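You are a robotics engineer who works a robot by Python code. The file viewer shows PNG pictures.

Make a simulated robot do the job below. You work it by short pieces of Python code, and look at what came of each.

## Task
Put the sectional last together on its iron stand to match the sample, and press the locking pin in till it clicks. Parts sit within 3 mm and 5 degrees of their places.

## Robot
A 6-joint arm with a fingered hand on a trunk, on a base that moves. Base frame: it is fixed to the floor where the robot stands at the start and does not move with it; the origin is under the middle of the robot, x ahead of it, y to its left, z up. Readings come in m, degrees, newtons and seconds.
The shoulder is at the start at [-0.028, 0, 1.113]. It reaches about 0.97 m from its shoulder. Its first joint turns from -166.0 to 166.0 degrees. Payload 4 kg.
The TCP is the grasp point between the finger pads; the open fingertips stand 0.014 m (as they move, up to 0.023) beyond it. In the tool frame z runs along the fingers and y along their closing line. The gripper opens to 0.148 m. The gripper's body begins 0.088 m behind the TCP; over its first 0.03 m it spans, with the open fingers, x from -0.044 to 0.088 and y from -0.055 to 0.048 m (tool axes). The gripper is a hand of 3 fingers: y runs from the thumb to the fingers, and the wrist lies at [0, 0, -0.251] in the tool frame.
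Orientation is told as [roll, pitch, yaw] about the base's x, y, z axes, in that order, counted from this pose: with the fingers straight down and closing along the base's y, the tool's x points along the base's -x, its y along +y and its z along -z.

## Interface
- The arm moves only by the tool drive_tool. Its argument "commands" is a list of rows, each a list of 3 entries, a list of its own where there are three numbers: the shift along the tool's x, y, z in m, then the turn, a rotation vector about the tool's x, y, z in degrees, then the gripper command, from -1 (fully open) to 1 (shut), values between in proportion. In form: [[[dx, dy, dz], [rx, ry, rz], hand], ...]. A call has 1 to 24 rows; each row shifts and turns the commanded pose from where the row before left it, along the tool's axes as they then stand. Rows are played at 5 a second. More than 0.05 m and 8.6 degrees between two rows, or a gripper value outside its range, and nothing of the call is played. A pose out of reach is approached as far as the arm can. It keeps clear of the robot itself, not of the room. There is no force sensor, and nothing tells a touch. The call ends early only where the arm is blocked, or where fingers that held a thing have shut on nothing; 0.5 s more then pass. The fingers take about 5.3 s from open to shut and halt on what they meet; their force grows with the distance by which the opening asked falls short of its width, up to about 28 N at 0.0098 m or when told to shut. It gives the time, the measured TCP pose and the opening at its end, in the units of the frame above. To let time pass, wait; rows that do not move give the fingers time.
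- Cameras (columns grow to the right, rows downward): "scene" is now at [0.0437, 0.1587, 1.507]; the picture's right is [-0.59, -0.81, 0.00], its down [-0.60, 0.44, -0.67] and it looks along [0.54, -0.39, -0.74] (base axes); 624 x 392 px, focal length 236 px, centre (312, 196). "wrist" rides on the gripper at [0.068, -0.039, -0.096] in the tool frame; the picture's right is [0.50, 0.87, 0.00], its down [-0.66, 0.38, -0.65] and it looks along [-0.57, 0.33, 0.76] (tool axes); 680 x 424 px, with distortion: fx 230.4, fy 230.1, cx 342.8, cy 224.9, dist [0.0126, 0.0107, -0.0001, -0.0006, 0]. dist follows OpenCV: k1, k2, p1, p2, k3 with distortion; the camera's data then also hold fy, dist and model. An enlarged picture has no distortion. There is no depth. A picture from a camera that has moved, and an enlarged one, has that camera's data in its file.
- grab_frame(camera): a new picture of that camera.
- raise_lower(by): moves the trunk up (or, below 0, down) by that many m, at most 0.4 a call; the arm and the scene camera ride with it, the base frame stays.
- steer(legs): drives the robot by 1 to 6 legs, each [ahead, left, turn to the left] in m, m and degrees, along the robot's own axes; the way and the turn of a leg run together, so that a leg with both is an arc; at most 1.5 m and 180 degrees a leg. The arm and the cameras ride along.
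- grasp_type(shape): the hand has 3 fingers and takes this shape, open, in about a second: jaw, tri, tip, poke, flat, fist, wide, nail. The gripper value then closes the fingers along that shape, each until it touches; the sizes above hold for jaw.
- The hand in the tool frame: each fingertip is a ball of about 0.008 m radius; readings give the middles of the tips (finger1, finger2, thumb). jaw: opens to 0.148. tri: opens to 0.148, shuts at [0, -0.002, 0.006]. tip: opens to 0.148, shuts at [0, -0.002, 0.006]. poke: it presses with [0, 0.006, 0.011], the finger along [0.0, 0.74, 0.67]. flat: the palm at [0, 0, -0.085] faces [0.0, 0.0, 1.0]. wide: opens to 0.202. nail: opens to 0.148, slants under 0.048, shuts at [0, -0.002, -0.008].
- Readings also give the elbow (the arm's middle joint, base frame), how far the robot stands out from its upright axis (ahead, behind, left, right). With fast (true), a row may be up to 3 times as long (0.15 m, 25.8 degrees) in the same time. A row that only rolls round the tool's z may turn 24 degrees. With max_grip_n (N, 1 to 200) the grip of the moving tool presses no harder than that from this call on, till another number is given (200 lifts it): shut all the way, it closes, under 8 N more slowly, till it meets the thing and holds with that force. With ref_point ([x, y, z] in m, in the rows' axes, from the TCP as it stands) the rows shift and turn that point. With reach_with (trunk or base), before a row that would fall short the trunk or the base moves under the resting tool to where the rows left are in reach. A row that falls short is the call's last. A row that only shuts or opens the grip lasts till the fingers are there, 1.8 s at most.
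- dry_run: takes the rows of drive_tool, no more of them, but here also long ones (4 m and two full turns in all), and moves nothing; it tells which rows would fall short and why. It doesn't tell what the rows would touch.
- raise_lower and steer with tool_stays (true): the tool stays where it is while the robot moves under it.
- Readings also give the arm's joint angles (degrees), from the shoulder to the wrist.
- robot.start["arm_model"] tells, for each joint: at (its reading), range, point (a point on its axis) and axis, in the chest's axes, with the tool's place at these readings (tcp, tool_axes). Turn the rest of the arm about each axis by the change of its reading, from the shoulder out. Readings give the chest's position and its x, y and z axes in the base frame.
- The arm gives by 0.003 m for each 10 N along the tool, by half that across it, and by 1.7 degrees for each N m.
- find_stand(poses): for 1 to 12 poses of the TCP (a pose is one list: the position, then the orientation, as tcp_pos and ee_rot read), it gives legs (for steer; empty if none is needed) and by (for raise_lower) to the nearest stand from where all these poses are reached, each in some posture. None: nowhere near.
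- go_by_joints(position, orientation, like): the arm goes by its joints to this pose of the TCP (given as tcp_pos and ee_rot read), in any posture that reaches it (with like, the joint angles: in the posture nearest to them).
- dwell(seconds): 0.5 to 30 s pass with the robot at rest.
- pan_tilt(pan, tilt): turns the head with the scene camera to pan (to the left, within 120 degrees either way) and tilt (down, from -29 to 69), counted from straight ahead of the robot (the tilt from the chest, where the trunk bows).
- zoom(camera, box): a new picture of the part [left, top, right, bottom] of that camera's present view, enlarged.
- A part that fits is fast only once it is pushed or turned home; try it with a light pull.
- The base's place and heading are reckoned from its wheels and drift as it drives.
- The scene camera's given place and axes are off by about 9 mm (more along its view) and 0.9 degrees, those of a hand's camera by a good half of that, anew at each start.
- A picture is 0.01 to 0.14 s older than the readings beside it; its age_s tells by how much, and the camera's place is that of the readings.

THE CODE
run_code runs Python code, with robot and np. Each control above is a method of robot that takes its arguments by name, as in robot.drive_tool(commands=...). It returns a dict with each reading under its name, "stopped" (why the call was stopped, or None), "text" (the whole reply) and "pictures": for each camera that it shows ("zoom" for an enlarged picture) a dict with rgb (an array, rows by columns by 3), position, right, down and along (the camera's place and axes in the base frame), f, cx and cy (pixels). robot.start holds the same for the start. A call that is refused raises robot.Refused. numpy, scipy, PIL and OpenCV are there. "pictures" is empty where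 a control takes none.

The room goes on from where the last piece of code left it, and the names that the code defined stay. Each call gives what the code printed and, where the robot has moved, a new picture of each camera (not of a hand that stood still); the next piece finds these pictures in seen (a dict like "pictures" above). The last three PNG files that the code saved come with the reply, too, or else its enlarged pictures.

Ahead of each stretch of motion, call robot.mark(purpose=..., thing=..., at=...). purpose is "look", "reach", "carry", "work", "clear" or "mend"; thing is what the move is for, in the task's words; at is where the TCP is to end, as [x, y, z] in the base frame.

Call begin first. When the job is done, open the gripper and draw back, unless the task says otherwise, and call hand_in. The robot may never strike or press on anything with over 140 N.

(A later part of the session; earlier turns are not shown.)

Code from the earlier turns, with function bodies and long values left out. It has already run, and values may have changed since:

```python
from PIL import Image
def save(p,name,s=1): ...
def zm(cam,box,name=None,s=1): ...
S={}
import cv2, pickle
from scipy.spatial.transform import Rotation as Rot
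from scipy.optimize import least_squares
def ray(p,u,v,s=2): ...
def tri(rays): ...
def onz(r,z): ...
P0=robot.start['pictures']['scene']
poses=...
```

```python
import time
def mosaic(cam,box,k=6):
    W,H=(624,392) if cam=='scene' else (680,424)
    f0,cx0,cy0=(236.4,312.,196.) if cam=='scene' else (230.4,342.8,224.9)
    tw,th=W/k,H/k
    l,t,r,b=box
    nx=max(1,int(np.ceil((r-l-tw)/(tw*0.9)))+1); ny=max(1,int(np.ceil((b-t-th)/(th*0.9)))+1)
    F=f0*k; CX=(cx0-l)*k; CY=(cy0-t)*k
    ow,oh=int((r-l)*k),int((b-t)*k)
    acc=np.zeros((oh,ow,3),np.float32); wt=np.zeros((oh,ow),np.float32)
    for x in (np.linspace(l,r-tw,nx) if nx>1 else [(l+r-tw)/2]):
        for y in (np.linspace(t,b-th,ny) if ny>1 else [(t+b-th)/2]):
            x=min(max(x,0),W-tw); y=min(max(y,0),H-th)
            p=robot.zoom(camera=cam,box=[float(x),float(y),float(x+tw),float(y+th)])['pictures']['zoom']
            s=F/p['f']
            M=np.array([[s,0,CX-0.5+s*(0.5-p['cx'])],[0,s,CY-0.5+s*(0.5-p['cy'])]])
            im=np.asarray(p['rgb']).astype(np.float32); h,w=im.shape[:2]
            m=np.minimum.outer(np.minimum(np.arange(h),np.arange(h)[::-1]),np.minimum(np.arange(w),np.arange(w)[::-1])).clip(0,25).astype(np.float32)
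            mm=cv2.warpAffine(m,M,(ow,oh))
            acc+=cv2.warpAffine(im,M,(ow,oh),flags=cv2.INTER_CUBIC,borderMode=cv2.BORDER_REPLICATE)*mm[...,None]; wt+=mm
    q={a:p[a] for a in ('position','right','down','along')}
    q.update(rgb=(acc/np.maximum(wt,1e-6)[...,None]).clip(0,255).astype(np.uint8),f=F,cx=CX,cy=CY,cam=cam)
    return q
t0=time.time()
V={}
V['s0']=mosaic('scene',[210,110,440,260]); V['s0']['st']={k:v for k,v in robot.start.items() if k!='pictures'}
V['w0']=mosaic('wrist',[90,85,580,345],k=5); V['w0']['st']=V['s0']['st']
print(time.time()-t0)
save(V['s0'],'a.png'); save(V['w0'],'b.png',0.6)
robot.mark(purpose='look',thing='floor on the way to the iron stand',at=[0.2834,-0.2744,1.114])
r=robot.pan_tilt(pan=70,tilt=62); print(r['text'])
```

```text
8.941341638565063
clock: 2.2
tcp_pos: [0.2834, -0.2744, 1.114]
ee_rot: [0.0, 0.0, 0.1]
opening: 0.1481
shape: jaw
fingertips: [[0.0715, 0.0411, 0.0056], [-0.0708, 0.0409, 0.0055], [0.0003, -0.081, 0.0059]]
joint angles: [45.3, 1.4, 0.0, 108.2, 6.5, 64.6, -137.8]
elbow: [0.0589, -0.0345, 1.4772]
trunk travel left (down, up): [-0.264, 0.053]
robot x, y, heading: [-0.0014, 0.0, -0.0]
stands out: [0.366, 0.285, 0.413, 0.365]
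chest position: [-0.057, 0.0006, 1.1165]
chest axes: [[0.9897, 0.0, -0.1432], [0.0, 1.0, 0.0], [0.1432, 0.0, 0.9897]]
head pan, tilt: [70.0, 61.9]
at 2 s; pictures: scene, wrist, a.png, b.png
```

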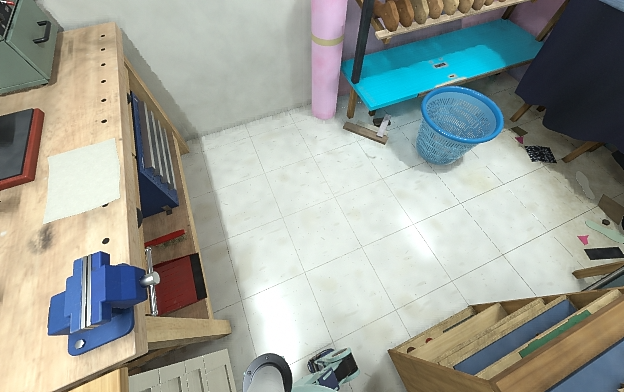

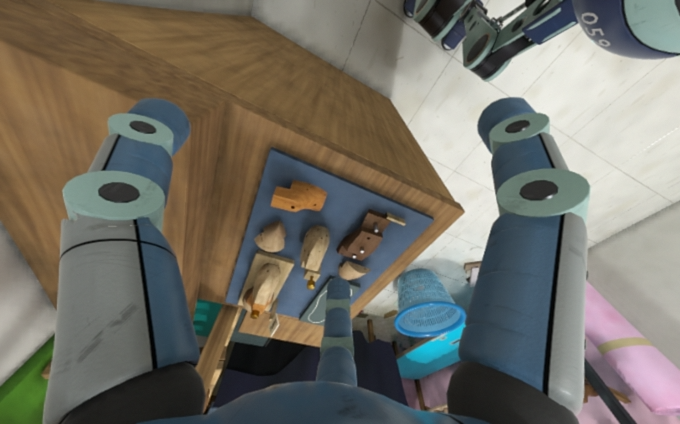

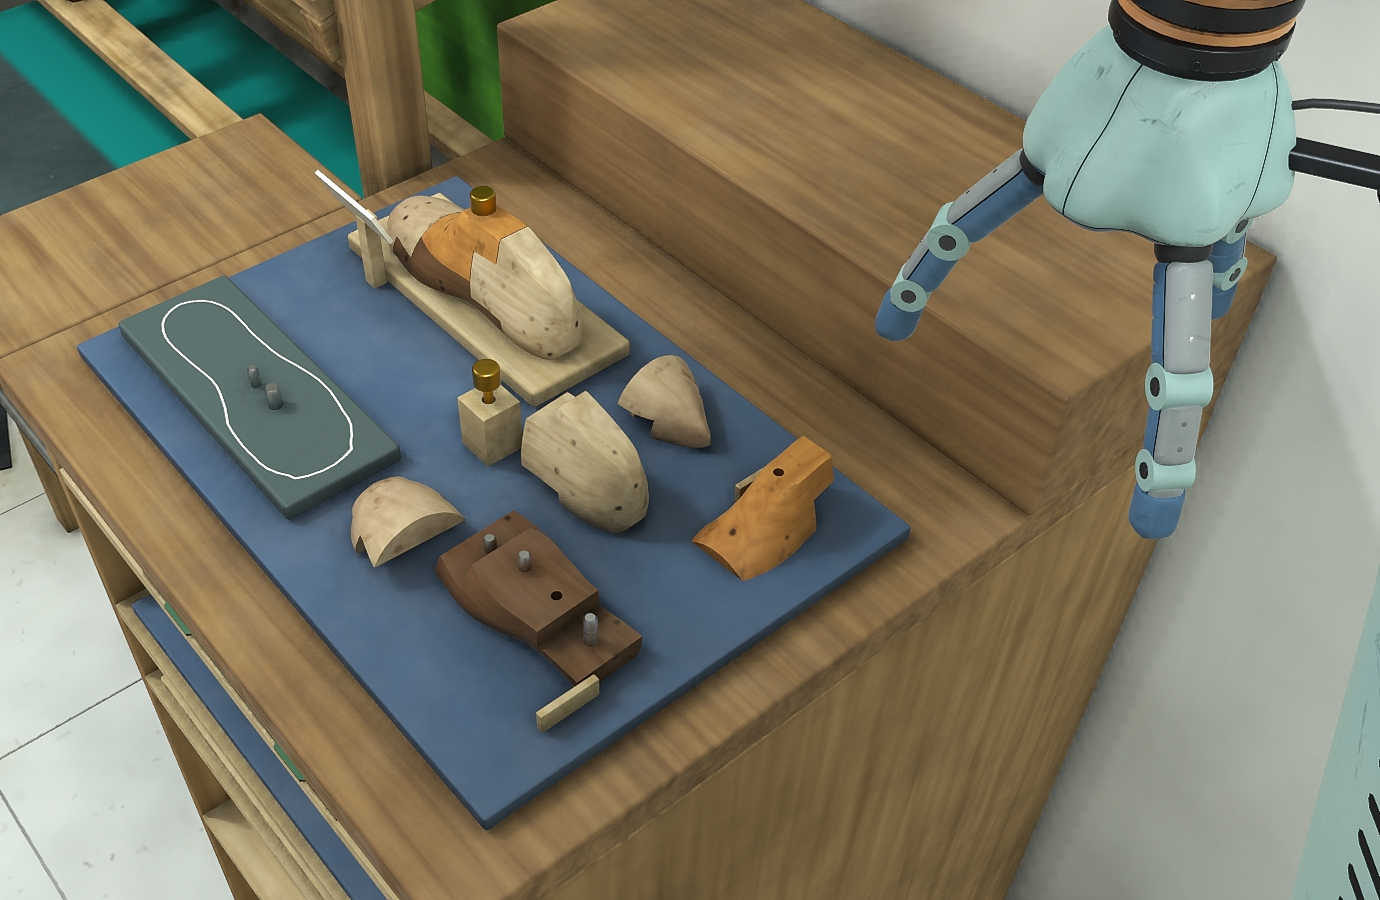

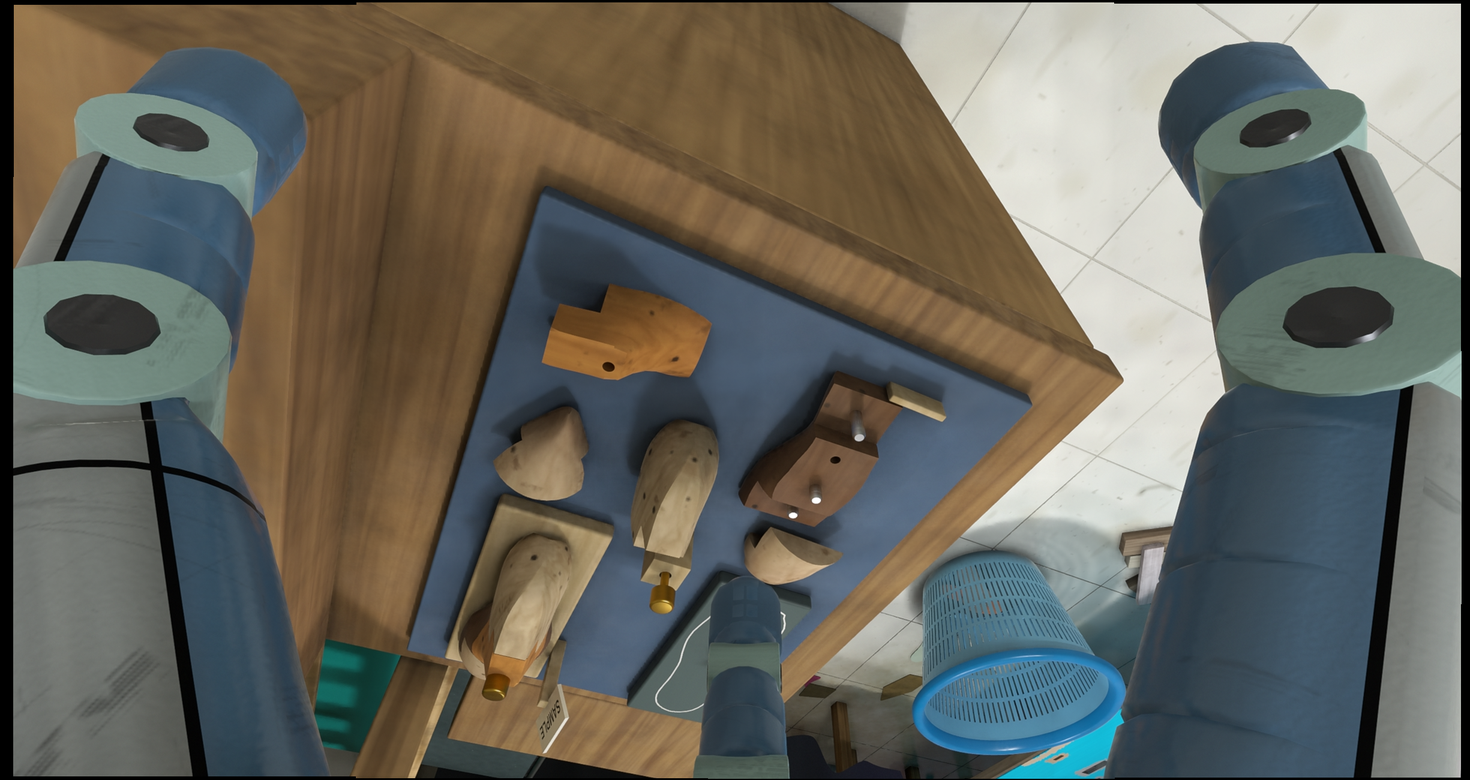

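```python
P=seen['scene']; print({a:b for a,b in P.items() if a!='rgb'})
for n,uv,z in [('bench foot',(229,327),0),('bench foot far',(187,152),0),('bench corner',(148,350),0.85),('bench corner far',(120,25),0.85),('vice handle',(160,278),0.92),('crate',(228,349),0.1),('crate',(236,392),0.1),('basket',(440,165),0),('basket rim',(465,143),0.35),('wall',(280,113),0),('desk foot',(388,350),0),('knee',(358,372),0.3)]:
    print(n,onz(ray(P,*uv,s=1),z))
AM=robot.start['arm_model']
def fk_chest(q):
    R=np.eye(3); t=np.zeros(3); pts=[]
    for i in range(7):
        a=np.array(AM['axis'][i]); p=np.array(AM['point'][i]); pts.append(R@p+t)
        if np.linalg.norm(a)<1e-6: continue
        Ri=Rot.from_rotvec(a/np.linalg.norm(a)*np.radians(q[i]-AM['at'][i])).as_matrix()
        t=t+R@(p-Ri@p); R=R@Ri
    return R@np.array(AM['tcp'])+t, R@np.array(AM['tool_axes']).T, pts
R0=np.diag([-1.,1,-1])
def Rof(rpy): return Rot.from_euler('xyz',rpy,degrees=True).as_matrix()@R0
def rpyof(R): return Rot.from_matrix(R@R0.T).as_euler('xyz',degrees=True)
def Rz(a): return Rot.from_euler('z',a,degrees=True).as_matrix()
def ik(pos,R,cp,cR,q0):
    idx=[0,1,3,4,5,6]
    def f(x):
        q=np.zeros(7);q[idx]=x
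        p,Rr,_=fk_chest(q)
        return np.r_[(cR@p+cp-pos)*10,Rot.from_matrix((cR@Rr).T@R).as_rotvec()]
    s=least_squares(f,np.array(q0,float)[idx]); q=np.zeros(7);q[idx]=s.x
    return q,float(np.abs(s.fun).max())
cR0=np.array(r['chest axes']).T; cp0=np.array(r['chest position'])
print(ik(np.array(r['tcp_pos']),Rof(r['ee_rot']),cp0,cR0,r['joint angles']))
for base in [(0.56,0.36,-86.5),(0.62,0.37,-86.5)]:
    cR=Rz(base[2])@cR0; cp=Rz(base[2])@cp0+np.array([base[0],base[1],0])
    print(base,'hand at',Rz(base[2])@np.array(r['tcp_pos'])+np.array([base[0],base[1],0]))
    for pos in [(0.46,-0.265,0.87),(0.46,-0.265,1.0),(0.48,-0.11,0.87),(0.74,-0.06,0.88),(0.81,-0.055,0.9)]:
        print(pos,ik(np.array(pos),Rof([0,0,-86.5]),cp,cR,r['joint angles']))
```

```text
{'position': array([-0.0029,  0.2762,  1.4877]), 'right': array([ 0.9399, -0.3415,  0.    ]), 'down': array([-0.3014, -0.8294, -0.4703]), 'along': array([ 0.1606,  0.442 , -0.8825]), 'f': 236.4, 'cx': 312.0, 'cy': 196.0, 'age_s': 0.044}
bench foot [-0.4407  0.4093  0.    ]
bench foot far [-0.5274  1.7302  0.    ]
bench corner [-0.3718  0.3505  0.85  ]
bench corner far [-0.4553  1.8276  0.85  ]
vice handle [-0.3006  0.4792  0.92  ]
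crate [-0.4337  0.3072  0.1   ]
crate [-0.4298  0.128   0.1   ]
basket [1.2822 0.9393 0.    ]
basket rim [1.2218 0.872  0.35  ]
wall [0.2858 1.8926 0.    ]
desk foot [0.3305 0.0158 0.    ]
knee [0.1119 0.0431 0.3   ]
(array([  45.3809,    1.487 ,    0.    ,  107.9094,    6.4591,   64.9405, -137.9328]), 1.2562173523633646e-10)
(0.56, 0.36, -86.5) hand at [0.3034 0.0604 1.114 ]
(0.46, -0.265, 0.87) (array([  12.2664,   52.1068,    0.    ,   60.7531,    2.0303,   59.108 , -103.19  ]), 3.829159211932165e-12)
(0.46, -0.265, 1.0) (array([  12.624 ,   43.7787,    0.    ,   54.9096,    1.871 ,   73.2829, -103.0394]), 2.7977620220553945e-13)
(0.48, -0.11, 0.87) (array([  12.6718,   31.5683,    0.    ,  104.0348,    3.0333,   36.3996, -104.9916]), 9.046541293855626e-11)
(0.74, -0.06, 0.88) (array([-18.8277,  28.5243,   0.    , 108.5186,  -4.5945,  35.2453, -67.6018]), 1.7669199436909366e-12)
(0.81, -0.055, 0.9) (array([-26.6045,  29.5175,   0.    , 102.6066,  -5.6517,  40.6416, -59.3418]), 1.4224177391497506e-10)
(0.62, 0.37, -86.5) hand at [0.3634 0.0704 1.114 ]
(0.46, -0.265, 0.87) (array([  17.1889,   56.6005,    0.    ,   51.7513,    2.7017,   63.8029, -108.2188]), 3.9440672949808686e-11)
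(0.46, -0.265, 1.0) (array([  17.6697,   49.2256,    0.    ,   44.6494,    2.5425,   78.2861, -108.0182]), 2.794431352981519e-11)
(0.48, -0.11, 0.87) (array([  19.0383,   34.1898,    0.    ,   98.9704,    4.2438,   39.1279, -112.1544]), 6.248335182590381e-12)
(0.74, -0.06, 0.88) (array([-11.5149,  27.2986,   0.    , 110.5236,  -2.9206,  34.1422, -76.1867]), 4.0667469392019484e-12)
(0.81, -0.055, 0.9) (array([ -19.7994,   27.2262,    0.    ,  106.4394,  175.548 ,  -38.6653, -246.9152]), 8.269433748875343e-11)
at 2 s; pictures: none, as the robot has not moved
```

```python
robot.mark(purpose='reach',thing='the parts of the last and the iron stand',at=[0.323,0.065,1.114])
r=robot.pan_tilt(pan=-21,tilt=52)
r=robot.steer(legs=[[0.03,0.08,0],[0,0.483,-86.5],[0.045,0.247,0]]); print(r['text'])
```

```text
clock: 12.5
tcp_pos: [0.3097, 0.0659, 1.1133]
ee_rot: [0.0, 0.0, -87.6]
opening: 0.1481
shape: jaw
fingertips: [[0.0715, 0.0411, 0.0056], [-0.0708, 0.0409, 0.0055], [0.0003, -0.081, 0.0059]]
joint angles: [45.3, 1.4, 0.0, 108.2, 6.5, 64.6, -137.8]
elbow: [0.5405, 0.303, 1.4782]
trunk travel left (down, up): [-0.264, 0.053]
robot x, y, heading: [0.5714, 0.3601, -87.7]
stands out: [0.365, 0.286, 0.353, 0.365]
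chest position: [0.5689, 0.4169, 1.1168]
chest axes: [[0.0411, -0.9889, -0.143], [0.9991, 0.0415, 0.0004], [0.0056, -0.1429, 0.9897]]
head pan, tilt: [-20.9, 52.0]
cut short: leg 2
at 12 s; pictures: scene, wrist
```

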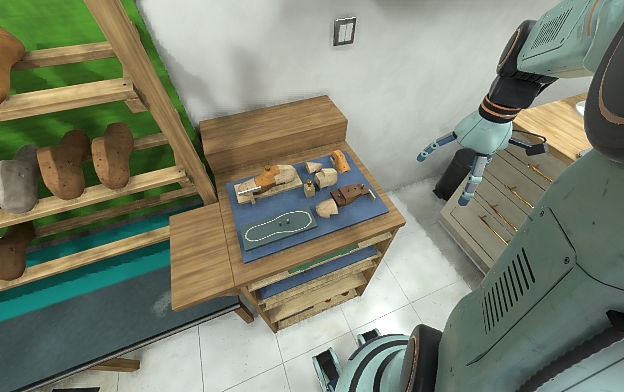

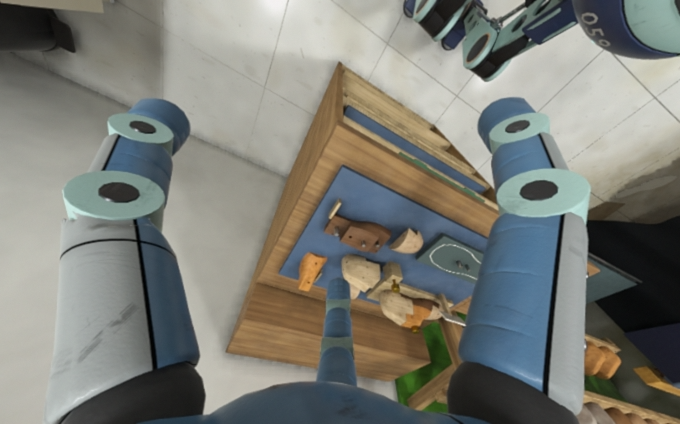

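```python
print({k:v for k,v in r.items() if k in('stopped','cut short')})
def st(r): return {k:v for k,v in r.items() if k!='pictures'}
V['s1']=mosaic('scene',[190,95,500,275]); V['s1']['st']=st(r)
V['w1']=mosaic('wrist',[220,110,500,360],k=6); V['w1']['st']=st(r)
def crop(p,box,name,s=3):
    l,t,rr,b=box
    im=Image.fromarray(p['rgb']).crop(box).resize((int((rr-l)*s),int((b-t)*s)),Image.BICUBIC); im.save(name)
save(V['s1'],'a.png'); save(V['w1'],'b.png')
```

```text
{'stopped': None, 'cut short': 'leg 2'}
at 12 s; pictures: a.png, b.png
```

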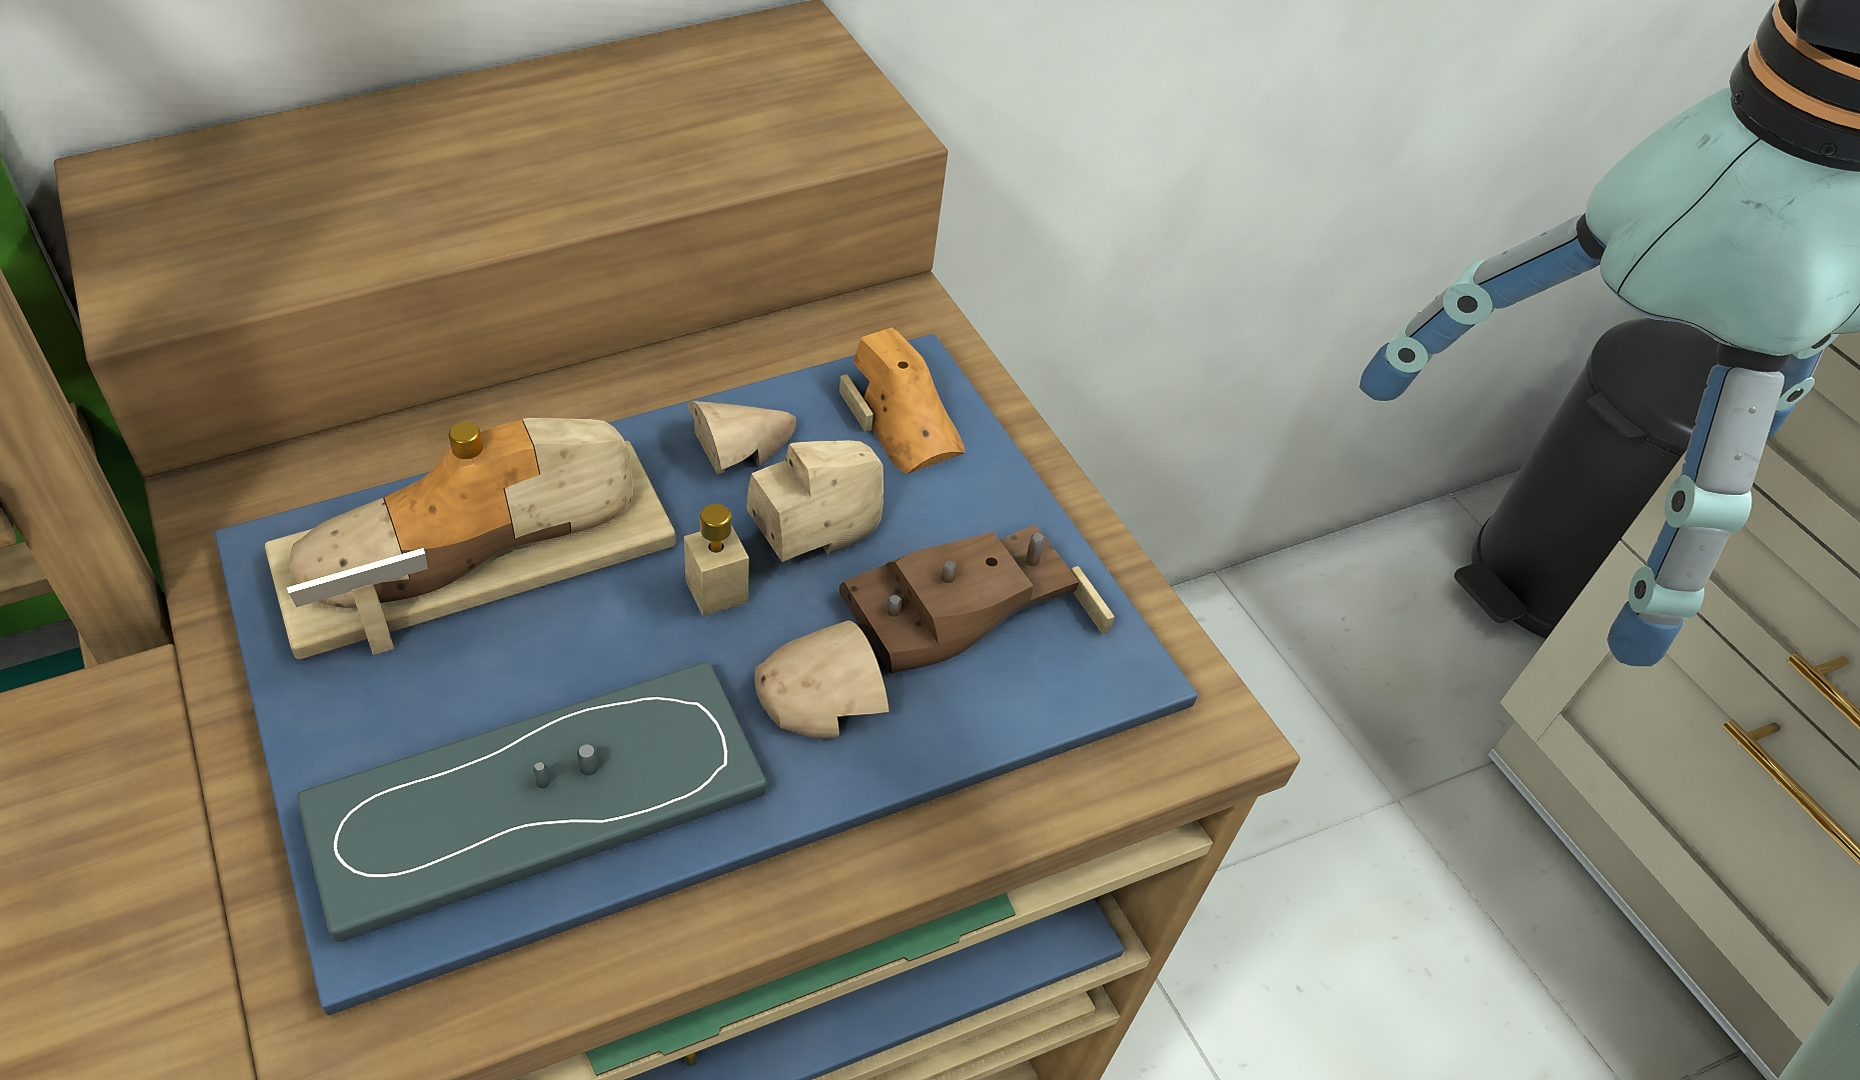

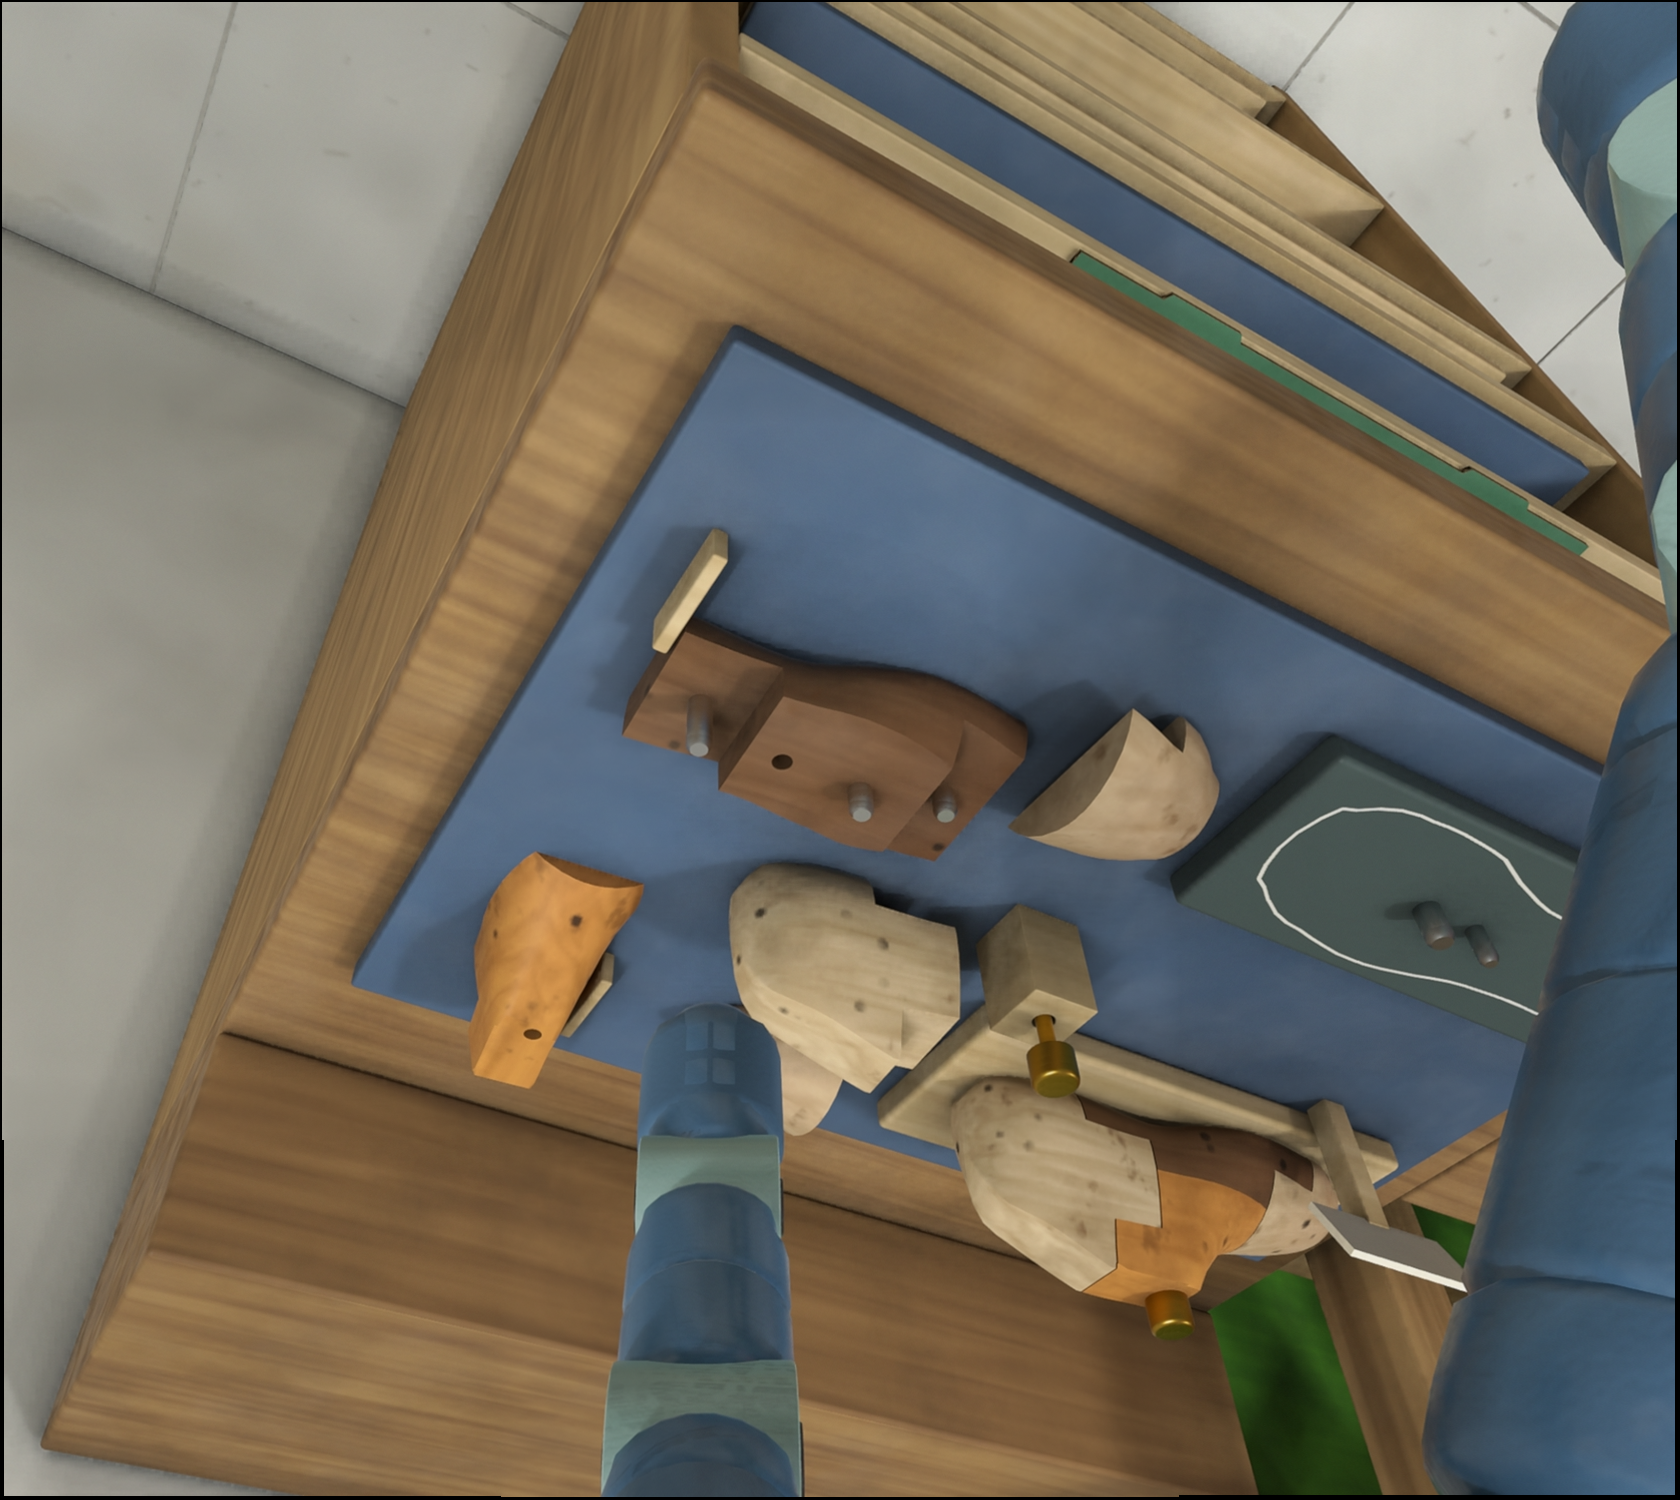

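```python
from PIL import ImageDraw
from scipy import ndimage as ndi
def blob(p,uv,sign,rad=14,frac=0.5):
    u,v=uv; k=4
    g=cv2.cvtColor(p['rgb'],cv2.COLOR_RGB2GRAY).astype(np.float32)
    l,t=int(u)-rad,int(v)-rad
    a=cv2.resize(g[t:t+2*rad+1,l:l+2*rad+1],None,fx=k,fy=k,interpolation=cv2.INTER_CUBIC)*sign
    cu,cv_=int((u-l)*k),int((v-t)*k)
    c=np.median(a[cv_-5:cv_+6,cu-5:cu+6])
    gy,gx=np.gradient(cv2.GaussianBlur(a,(0,0),2)); gm=np.hypot(gx,gy)
    best=None
    for th in np.arange(c-3,c-120,-1.5):
        lab,n=ndi.label(a>th); L=lab[cv_,cu]
        if L==0: continue
        m=ndi.binary_fill_holes(lab==L)
        if m[0].any() or m[-1].any() or m[:,0].any() or m[:,-1].any(): break
        e=m^ndi.binary_erosion(m); sc=gm[e].mean()
        if m.sum()>100 and (best is None or sc>best[0]): best=(sc,m)
    if best is None: return tuple(uv)
    y,x=ndi.center_of_mass(best[1]); return (l+(x+.5)/k,t+(y+.5)/k)
def patches(items,name,rad=16,k=6,cols=8):
    n=len(items); w=2*rad*k
    im=Image.new('RGB',(cols*(w+4),((n+cols-1)//cols)*(w+4)),'white')
    for i,(lab,p,uv) in enumerate(items):
        u,v=uv
        a=Image.fromarray(p['rgb']).transform((w,w),Image.EXTENT,(u-rad,v-rad,u+rad,v+rad),Image.BICUBIC)
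        A=np.asarray(a).astype(float); lo,hi=np.percentile(A,0.5),np.percentile(A,99.8); a=Image.fromarray(((A-lo)/(hi-lo+1e-6)*235+10).clip(0,255).astype(np.uint8))
        d=ImageDraw.Draw(a); c=w//2
        for s in (-1,1):
            d.line([c+s*4,c,c+s*14,c],fill='red'); d.line([c,c+s*4,c,c+s*14],fill='red')
        d.text((2,2),lab,fill='yellow'); im.paste(a,((i%cols)*(w+4),(i//cols)*(w+4)))
    im.save(name)
OB={}
raw={'s0':dict(hole=(556,595),dh=(590,617),dm=(524,554),dt=(489,537),kdf=(508,517),orhole=(778,471),kor1=(732,532),kor2=(786,538),kha=(618,509),khb=(573,443),khc=(556,470),pegB=(272,388),pegS=(253,368),ksa=(548,354)),
'w0':{k:(v[0]/0.6,v[1]/0.6) for k,v in dict(hole=(835,460),dh=(859,436),dm=(816,499),dt=(793,514),kdf=(754,506),orhole=(608,366),kor1=(675,358),kor2=(651,313),kha=(709,451),ksa=(566,549)).items()},
's1':dict(hole=(992,561),dh=(1038,537),dm=(949,566),dt=(894,600),kdf=(855,586),orhole=(903,365),kor1=(925,433),khb=(833,482),khc=(825,523),pegB=(586,751),pegS=(540,766)),
'w1':dict(hole=(782,762),dh=(698,749),dm=(861,814),dt=(945,815),kdf=(938,846),orhole=(532,1034),kor1=(576,920),kor2=(495,934),kha=(760,912),khb=(859,1006),khc=(883,943),pegB=(1440,940),pegS=(1491,960),ksa=(987,1087))}
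for v,d in raw.items():
    OB[v]={k:blob(V[v],uv,1 if k in('dh','dm','dt','pegB','pegS') else -1,rad=18) for k,uv in d.items()}
patches([(v+' '+k,V[v],uv) for v in OB for k,uv in OB[v].items()],'a.png')
```

```text
at 12 s; pictures: a.png
```

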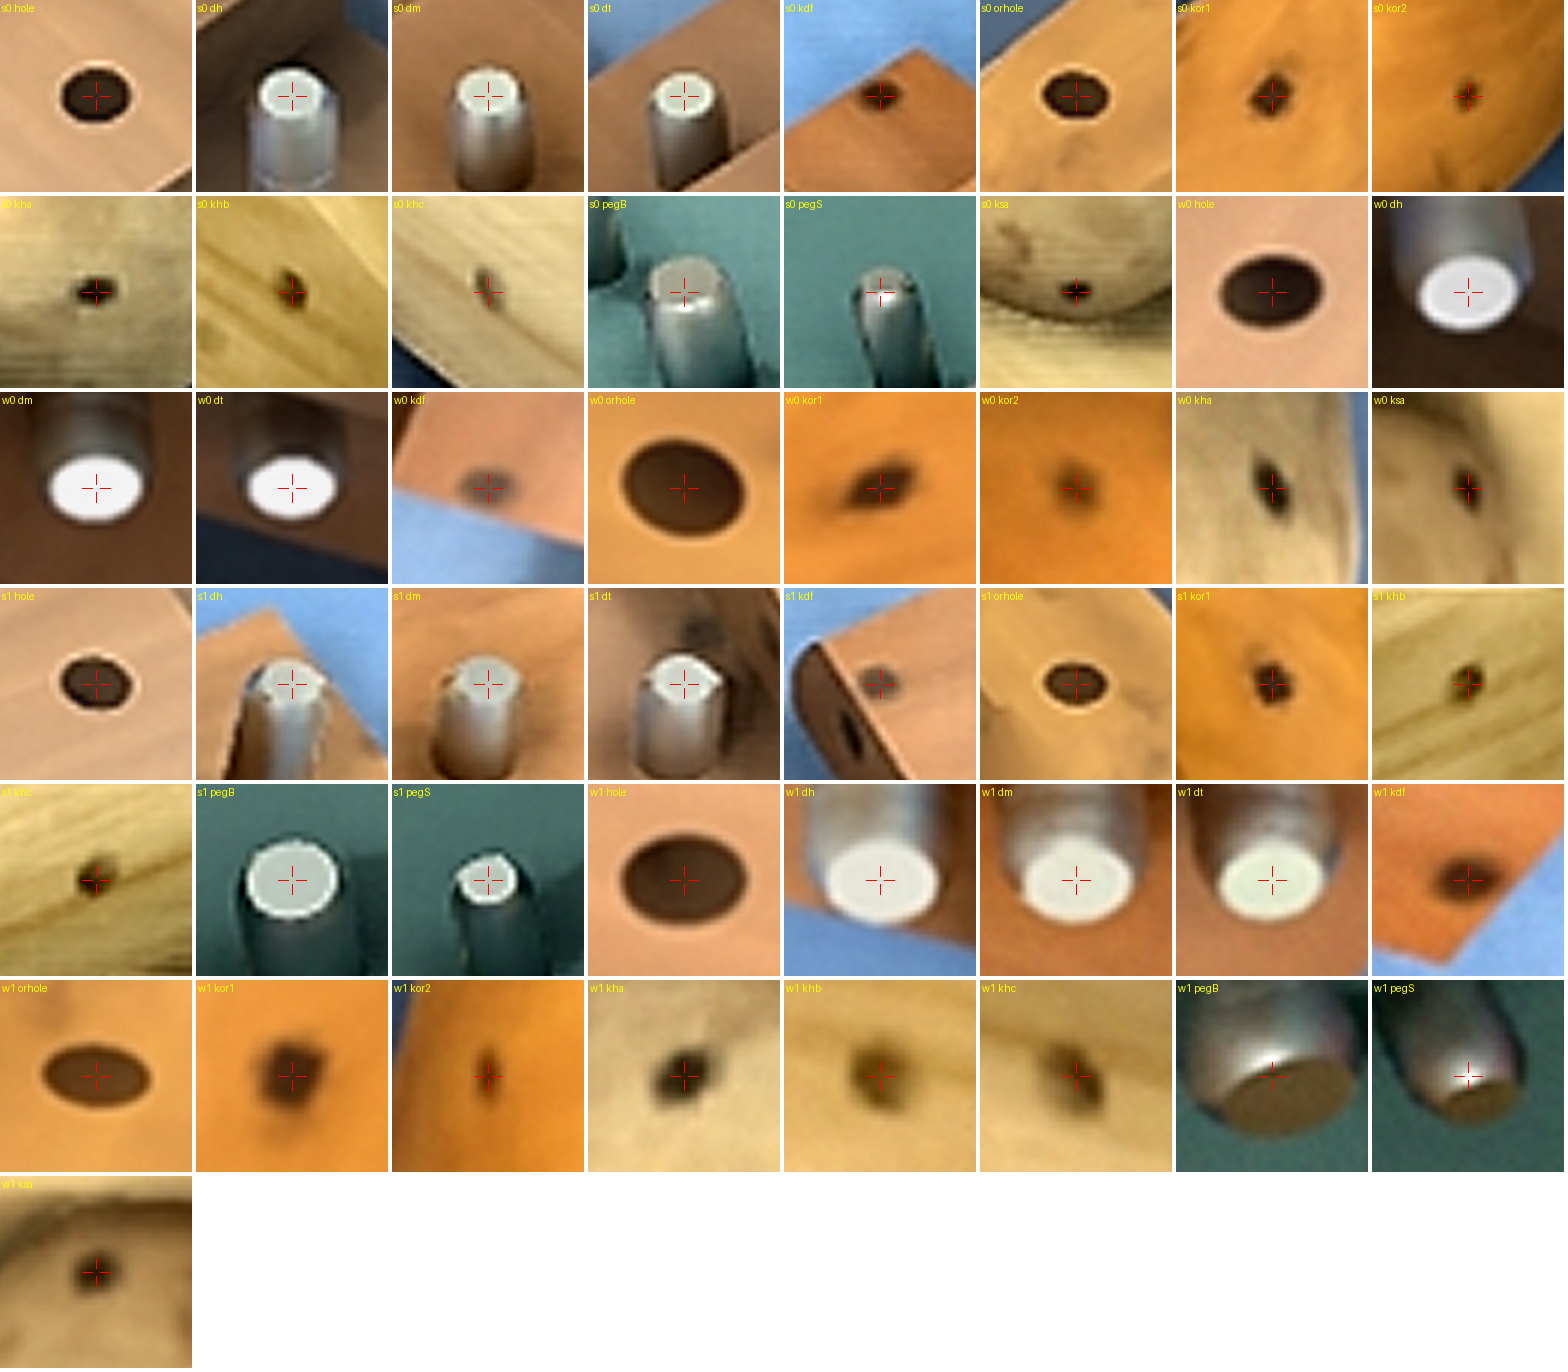

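```python
def nudge(v,k,du,dv,s=6): OB[v][k]=(OB[v][k][0]+du/s,OB[v][k][1]+dv/s)
nudge('s0','pegB',0,-11);nudge('s0','pegS',3,-12);nudge('w1','pegB',15,21);nudge('w1','pegS',12,27);nudge('s0','dh',-2,-4);nudge('s0','dm',0,-4);nudge('s1','dh',-1,-3);nudge('s1','dm',0,-4);nudge('s1','dt',0,-3);nudge('w1','dm',1,3);nudge('w1','dh',0,2)
cor={'s0':dict(cP=(538,630),cM=(598,589),rM=(642,636),oT1=(742,579),oT2=(693,541),tP=(375,567),tM=(464,519),m1=(486,821),m2=(908,525),m3=(79,345),m4=(456,178),hTM=(586,391),ris1=(1027,514)),
'w0':{k:(v[0]/0.6,v[1]/0.6) for k,v in dict(cP=(878,458),cM=(816,438),rM=(834,385),oT1=(712,322),oT2=(690,377),tP=(842,553),tM=(771,527),m1=(1030,403),m2=(544,193),m4=(409,649),hTM=(647,551),hTP=(681,558),ris1=(413,56)).items()},
's1':dict(cP=(1032,584),cM=(995,532),rM=(1034,526),oT1=(964,451),oT2=(906,472),tP=(889,710),tM=(857,620),m1=(1195,695),m2=(936,336),m3=(325,1005),m4=(217,532),hTM=(791,443),hTP=(806,468),ris1=(932,271)),
'w1':dict(cP=(784,697),cM=(719,789),rM=(623,735),oT1=(537,852),oT2=(644,885),tP=(1133,709),tM=(1009,828),m1=(737,338),m2=(353,982),hTM=(873,1092),hTP=(901,1065),ris1=(225,1032))}
for v in cor: OB[v].update(cor[v])
patches([(v+' '+k,V[v],uv) for v in cor for k,uv in cor[v].items()],'a.png')
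```

```text
at 12 s; pictures: a.png
```

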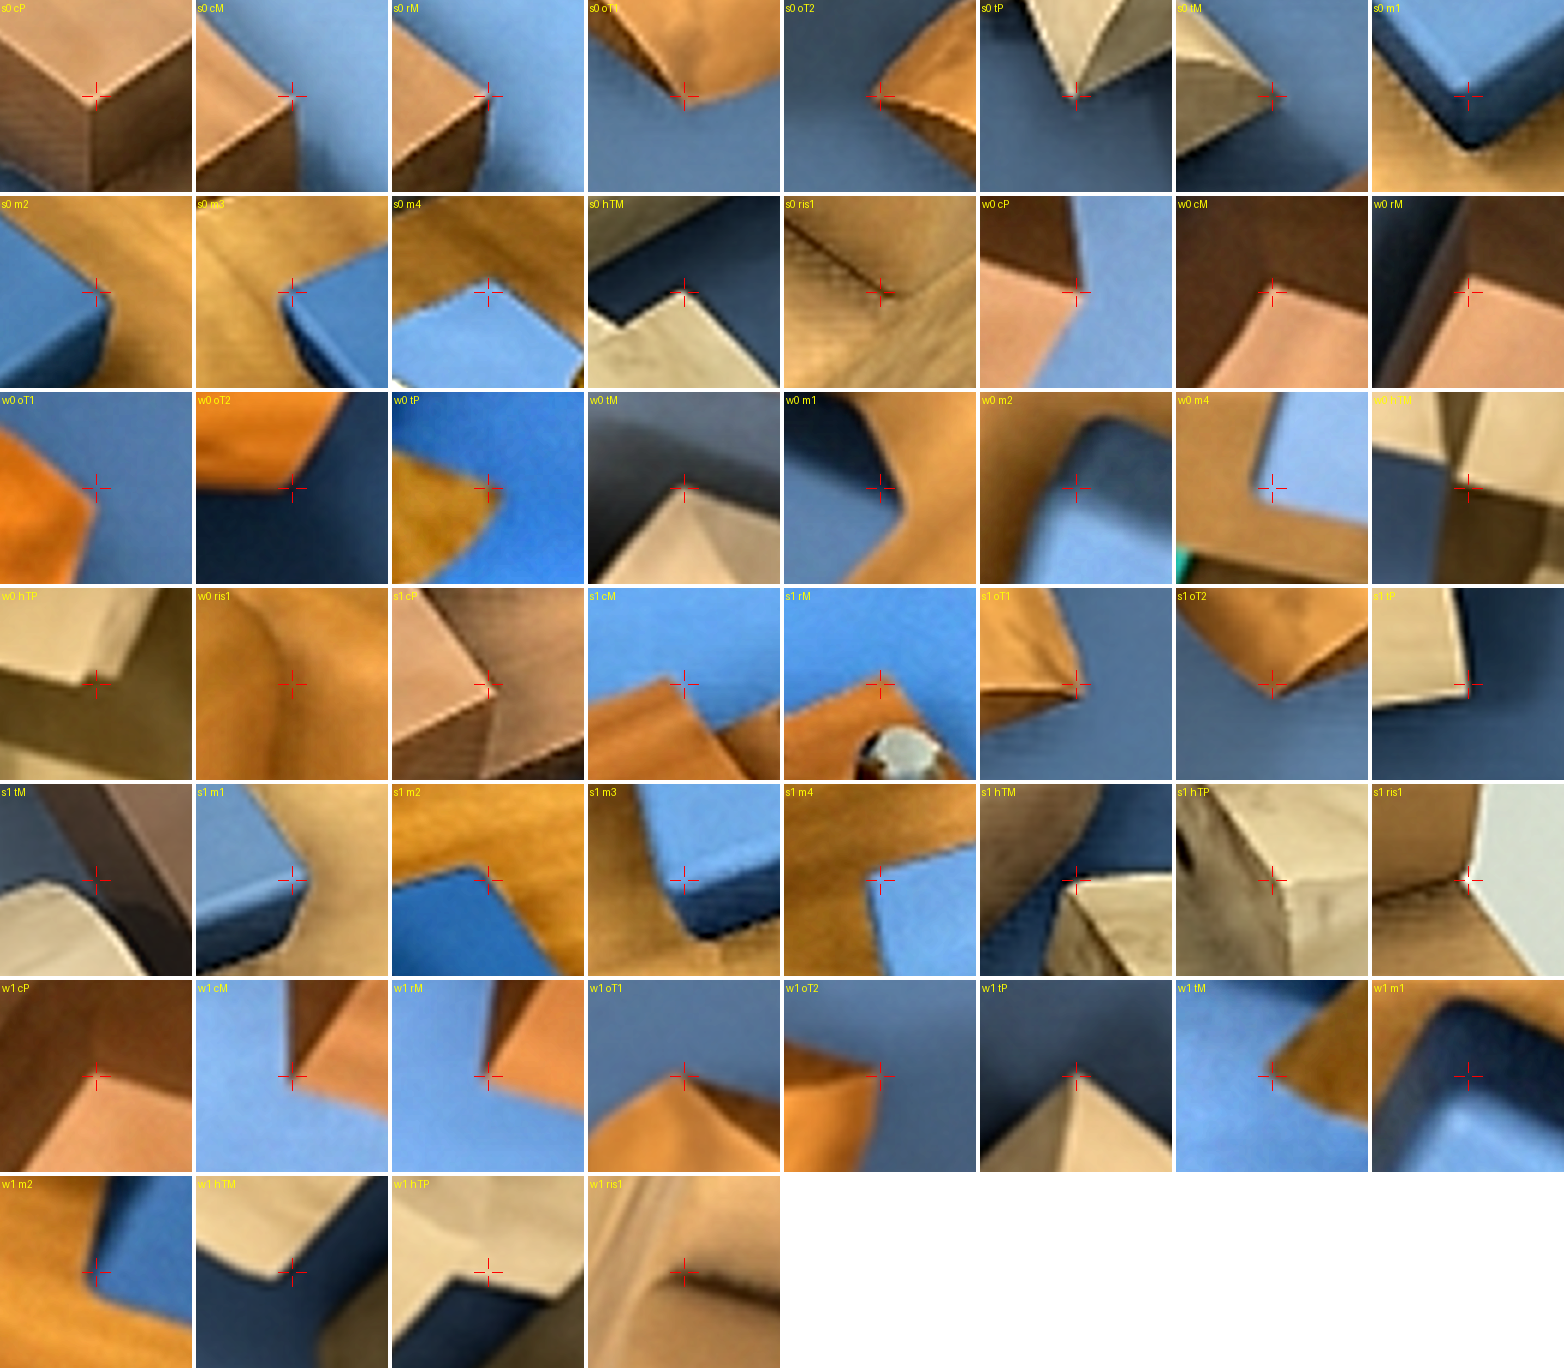

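```python
nd={'s0':dict(cP=(-3,10),cM=(1,3),rM=(3,0),oT1=(2,8),oT2=(-3,3),tP=(-2,5),tM=(8,0),m1=(-2,3),m2=(16,6),m3=(-13,2),m4=(2,-13),hTM=(-1,-2),ris1=(15,7)),
'w0':dict(cP=(8,2),cM=(-2,-6),rM=(-3,-16),oT1=(2,14),oT2=(-1,2),tP=(18,-2),tM=(1,-3),m1=(30,18),m2=(-12,-5),m4=(-20,14),hTM=(-19,-12),hTP=(-16,0)),
's1':dict(cP=(8,8),cM=(-13,-7),rM=(4,-10),oT1=(6,11),oT2=(1,16),tP=(1,12),m1=(19,4),m2=(-6,-16),m3=(-10,20),m4=(-17,-3),hTM=(-8,3),hTP=(10,6),ris1=(-5,-4)),
'w1':dict(cP=(-7,-3),cM=(-2,5),rM=(-6,8),oT1=(-4,-5),oT2=(1,-5),tP=(0,-4),tM=(-3,0),m1=(-10,12),m2=(-16,20),hTM=(-17,9),hTP=(-30,5),ris1=(-25,3))}
for v in nd:
    for k,d in nd[v].items(): nudge(v,k,*d)
del OB['w0']['ris1'], OB['s1']['tM']
SIG={k:1.5 for k in('m1','m2','m3','m4','ris1')}
def camR(p):
    R=np.array([p['right'],p['down'],p['along']]).T; U,_,Vt=np.linalg.svd(R); return U@Vt
CAL={'scene':np.zeros(6),'wrist':np.zeros(6)}; ODO=np.zeros(6); PV={}
ctr=np.array([0.6,-0.15,0.85])
def pose(v,CAL_=None,ODO_=None,PV_=None):
    p=V[v]; c=(CAL_ or CAL)[p['cam']]; R=camR(p); t=np.array(p['position'])+R@c[:3]; R=R@Rot.from_rotvec(c[3:]).as_matrix()
    e=(PV if PV_ is None else PV_).get(v)
    if e is not None: t=t+e[:3]; R=Rot.from_rotvec(e[3:]).as_matrix()@R
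    if v in('s0','w0'):
        o=ODO if ODO_ is None else ODO_; Q=Rot.from_rotvec(o[3:]).as_matrix(); t=Q@(t-ctr)+ctr+o[:3]; R=Q@R
    return t,R
def proj(v,X,ps=None):
    t,R=ps or pose(v); p=V[v]; c=(np.asarray(X)-t)@R
    return np.stack([p['cx']+p['f']*c[...,0]/c[...,2],p['cy']+p['f']*c[...,1]/c[...,2]],-1)
def vray(v,u,w):
    t,R=pose(v); p=V[v]; d=R@np.array([(u-p['cx'])/p['f'],(w-p['cy'])/p['f'],1]); return t,d/np.linalg.norm(d)
PT={}
def BA(verbose=True,level=[('m1','m2','m3','m4')]):
    global ODO,PV,PT,COV
    views=list(OB); names=sorted({k for v in OB for k in OB[v] if sum(k in OB[w] for w in OB)>1})
    X0=np.array([tri([vray(v,*OB[v][k]) for v in OB if k in OB[v]])[0] for k in names])
    nv=len(views)
    def un(x): return {'scene':x[:6],'wrist':x[6:12]},x[12:18],{v:x[18+6*i:24+6*i] for i,v in enumerate(views)},dict(zip(names,x[18+6*nv:].reshape(-1,3)))
    def f(x):
        C,O,Pv,X=un(x); res=[]
        for v in views:
            ks=[k for k in OB[v] if k in X]
            e=proj(v,np.array([X[k] for k in ks]),pose(v,C,O,Pv))-np.array([OB[v][k] for k in ks])
            res.append((e/np.array([SIG.get(k,0.5) for k in ks])[:,None]/V[v].get('sg',1)).ravel())
            res.append(Pv[v]/np.r_[[0.0003]*3,[np.radians(0.05)]*3])
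        res.append(C['scene']/np.r_[.005,.005,.008,[np.radians(.55)]*3]); res.append(C['wrist']/np.r_[.003,.003,.005,[np.radians(.33)]*3])
        res.append(O/np.r_[.03,.03,.0005,np.radians(.04),np.radians(.04),np.radians(3)])
        for g in level:
            z=np.array([X[k][2] for k in g]); res.append((z-z.mean())/0.0005)
        return np.concatenate(res)
    x0=np.r_[CAL['scene'],CAL['wrist'],ODO,np.concatenate([PV.get(v,np.zeros(6)) for v in views]),X0.ravel()]
    s=least_squares(f,x0,x_scale=0.001,loss='soft_l1',f_scale=2)
    C,ODO,Pv,X=un(s.x); CAL.update(C); PV.update(Pv); PT.update(X)
    sd=np.sqrt(np.diag(np.linalg.inv(s.jac.T@s.jac))); Cs,_,_,Xs=un(sd)
    for c in C: print(c,'mm',C[c][:3]*1e3,'deg',np.degrees(C[c][3:]),'sd',Cs[c][:3]*1e3,np.degrees(Cs[c][3:]))
    print('odo',ODO[:3],np.degrees(ODO[3:]),'cost',s.cost,len(s.fun)-len(x0))
    for v in views:
        e={k:float(np.linalg.norm(proj(v,X[k])-OB[v][k])) for k in OB[v] if k in X}
        print(v,'rms %.2f'%np.sqrt(np.mean(np.square(list(e.values())))),{k:round(a,1) for k,a in e.items() if a>1.3*V[v].get('sg',1)},np.round(PV[v][:3]*1e3,2),np.round(np.degrees(PV[v][3:]),2))
    if verbose:
        for k in names: print(k,X[k],np.round(Xs[k]*1e3,1))
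BA()
```

```text
scene mm [10.8164  1.6066 -7.7639] deg [ 0.4172 -0.2038 -0.1072] sd [3.4611 2.8321 4.9518] [0.0934 0.1937 0.2145]
wrist mm [0.0368 1.4021 4.0667] deg [-0.0475 -0.0713  0.3007] sd [2.884  2.7468 3.9047] [0.0847 0.1873 0.2112]
odo [-0.0169 -0.0054  0.0001] [ 0.009  -0.0002 -0.2557] cost 45.77397667908474 118
s0 rms 0.55 {'oT2': 1.6, 'm2': 1.3} [-0.05  0.01 -0.  ] [-0.  0.  0.]
w0 rms 0.61 {'tM': 1.5} [ 0.04 -0.01  0.06] [ 0.02 -0.   -0.01]
s1 rms 0.72 {'hTP': 3.2} [-0.02 -0.03  0.  ] [-0. -0.  0.]
w1 rms 0.56 {'hTP': 2.2} [ 0.02  0.03 -0.06] [0.   0.02 0.01]
cM [ 0.4339 -0.1419  0.8918] [3.1 4.3 4.8]
cP [ 0.4294 -0.0974  0.8918] [3.  4.  4.8]
dh [ 0.4154 -0.1233  0.8999] [3.1 4.2 4.7]
dm [ 0.4725 -0.1179  0.903 ] [3.1 4.1 4.7]
dt [ 0.5056 -0.1147  0.8891] [3.2 4.1 4.8]
hTM [ 0.5365 -0.2067  0.9333] [3.5 4.7 4.6]
hTP [ 0.5324 -0.1854  0.9346] [3.4 4.6 4.6]
hole [ 0.4444 -0.1205  0.8918] [3.1 4.1 4.8]
kdf [ 0.5207 -0.1367  0.8785] [3.3 4.2 4.9]
kha [ 0.4817 -0.1913  0.8865] [3.3 4.6 4.9]
khb [ 0.517  -0.1837  0.9178] [3.4 4.6 4.7]
khc [ 0.5234 -0.1748  0.8937] [3.4 4.5 4.8]
kor1 [ 0.4324 -0.2398  0.8778] [3.5 5.  4.9]
kor2 [ 0.411  -0.2643  0.8761] [3.5 5.2 4.9]
ksa [ 0.6242 -0.2383  0.8837] [3.9 5.  4.9]
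m1 [ 0.3625 -0.018   0.8625] [2.9 3.6 5. ]
m2 [ 0.3807 -0.3403  0.8627] [3.8 5.8 5.1]
m3 [0.8466 0.0103 0.8626] [4.9 3.7 5.1]
m4 [ 0.8659 -0.3125  0.8627] [5.7 5.8 5.1]
oT1 [ 0.4084 -0.2286  0.8634] [3.4 4.9 5. ]
oT2 [ 0.4506 -0.223   0.8637] [3.4 4.9 5. ]
orhole [ 0.4355 -0.2755  0.905 ] [3.6 5.3 4.8]
pegB [ 0.6944 -0.0696  0.8932] [3.9 3.9 4.9]
pegS [ 0.7194 -0.0682  0.8932] [4.  3.9 4.9]
rM [ 0.4013 -0.149   0.8784] [3.2 4.4 4.9]
ris1 [ 0.3495 -0.4153  0.8525] [4.1 6.6 5.3]
tM [ 0.5347 -0.1155  0.879 ] [3.2 4.1 4.9]
tP [ 0.5338 -0.0521  0.8783] [3.1 3.7 4.9]
at 12 s; pictures: none, as the robot has not moved
```

```python
def ortho(v,z,box,res=0.0004,name=None,T=None,grid=0.02):
    x0,x1,y0,y1=box
    xs=np.arange(x0,x1,res)+res/2; ys=np.arange(y1,y0,-res)-res/2
    X,Y=np.meshgrid(xs,ys); Pw=np.stack([X,Y,np.full_like(X,z)],-1)
    if T is not None: Pw=Pw@T[1].T+T[0]
    uv=proj(v,Pw).astype(np.float32)-0.5
    im=Image.fromarray(cv2.remap(V[v]['rgb'],uv[...,0],uv[...,1],cv2.INTER_CUBIC))
    if grid:
        d=ImageDraw.Draw(im,'RGBA')
        for x in np.arange(np.ceil(x0/grid)*grid,x1,grid):
            u=(x-x0)/res; d.line([u,0,u,im.height],fill=(255,255,0,60)); d.text((u+2,2),'%.0f'%(x*1000),fill='yellow')
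        for y in np.arange(np.ceil(y0/grid)*grid,y1,grid):
            u=(y1-y)/res; d.line([0,u,im.width,u],fill=(255,255,0,60)); d.text((2,u+2),'%.0f'%(y*1000),fill='yellow')
    if name: im.save(name)
    return im
box=(0.35,0.87,-0.35,0.02)
ortho('s1',0.8763,box,name='a.png');ortho('w0',0.8763,box,name='b.png');ortho('w1',0.8763,box,name='c.png')
```

```text
at 12 s; pictures: a.png, b.png, c.png
```

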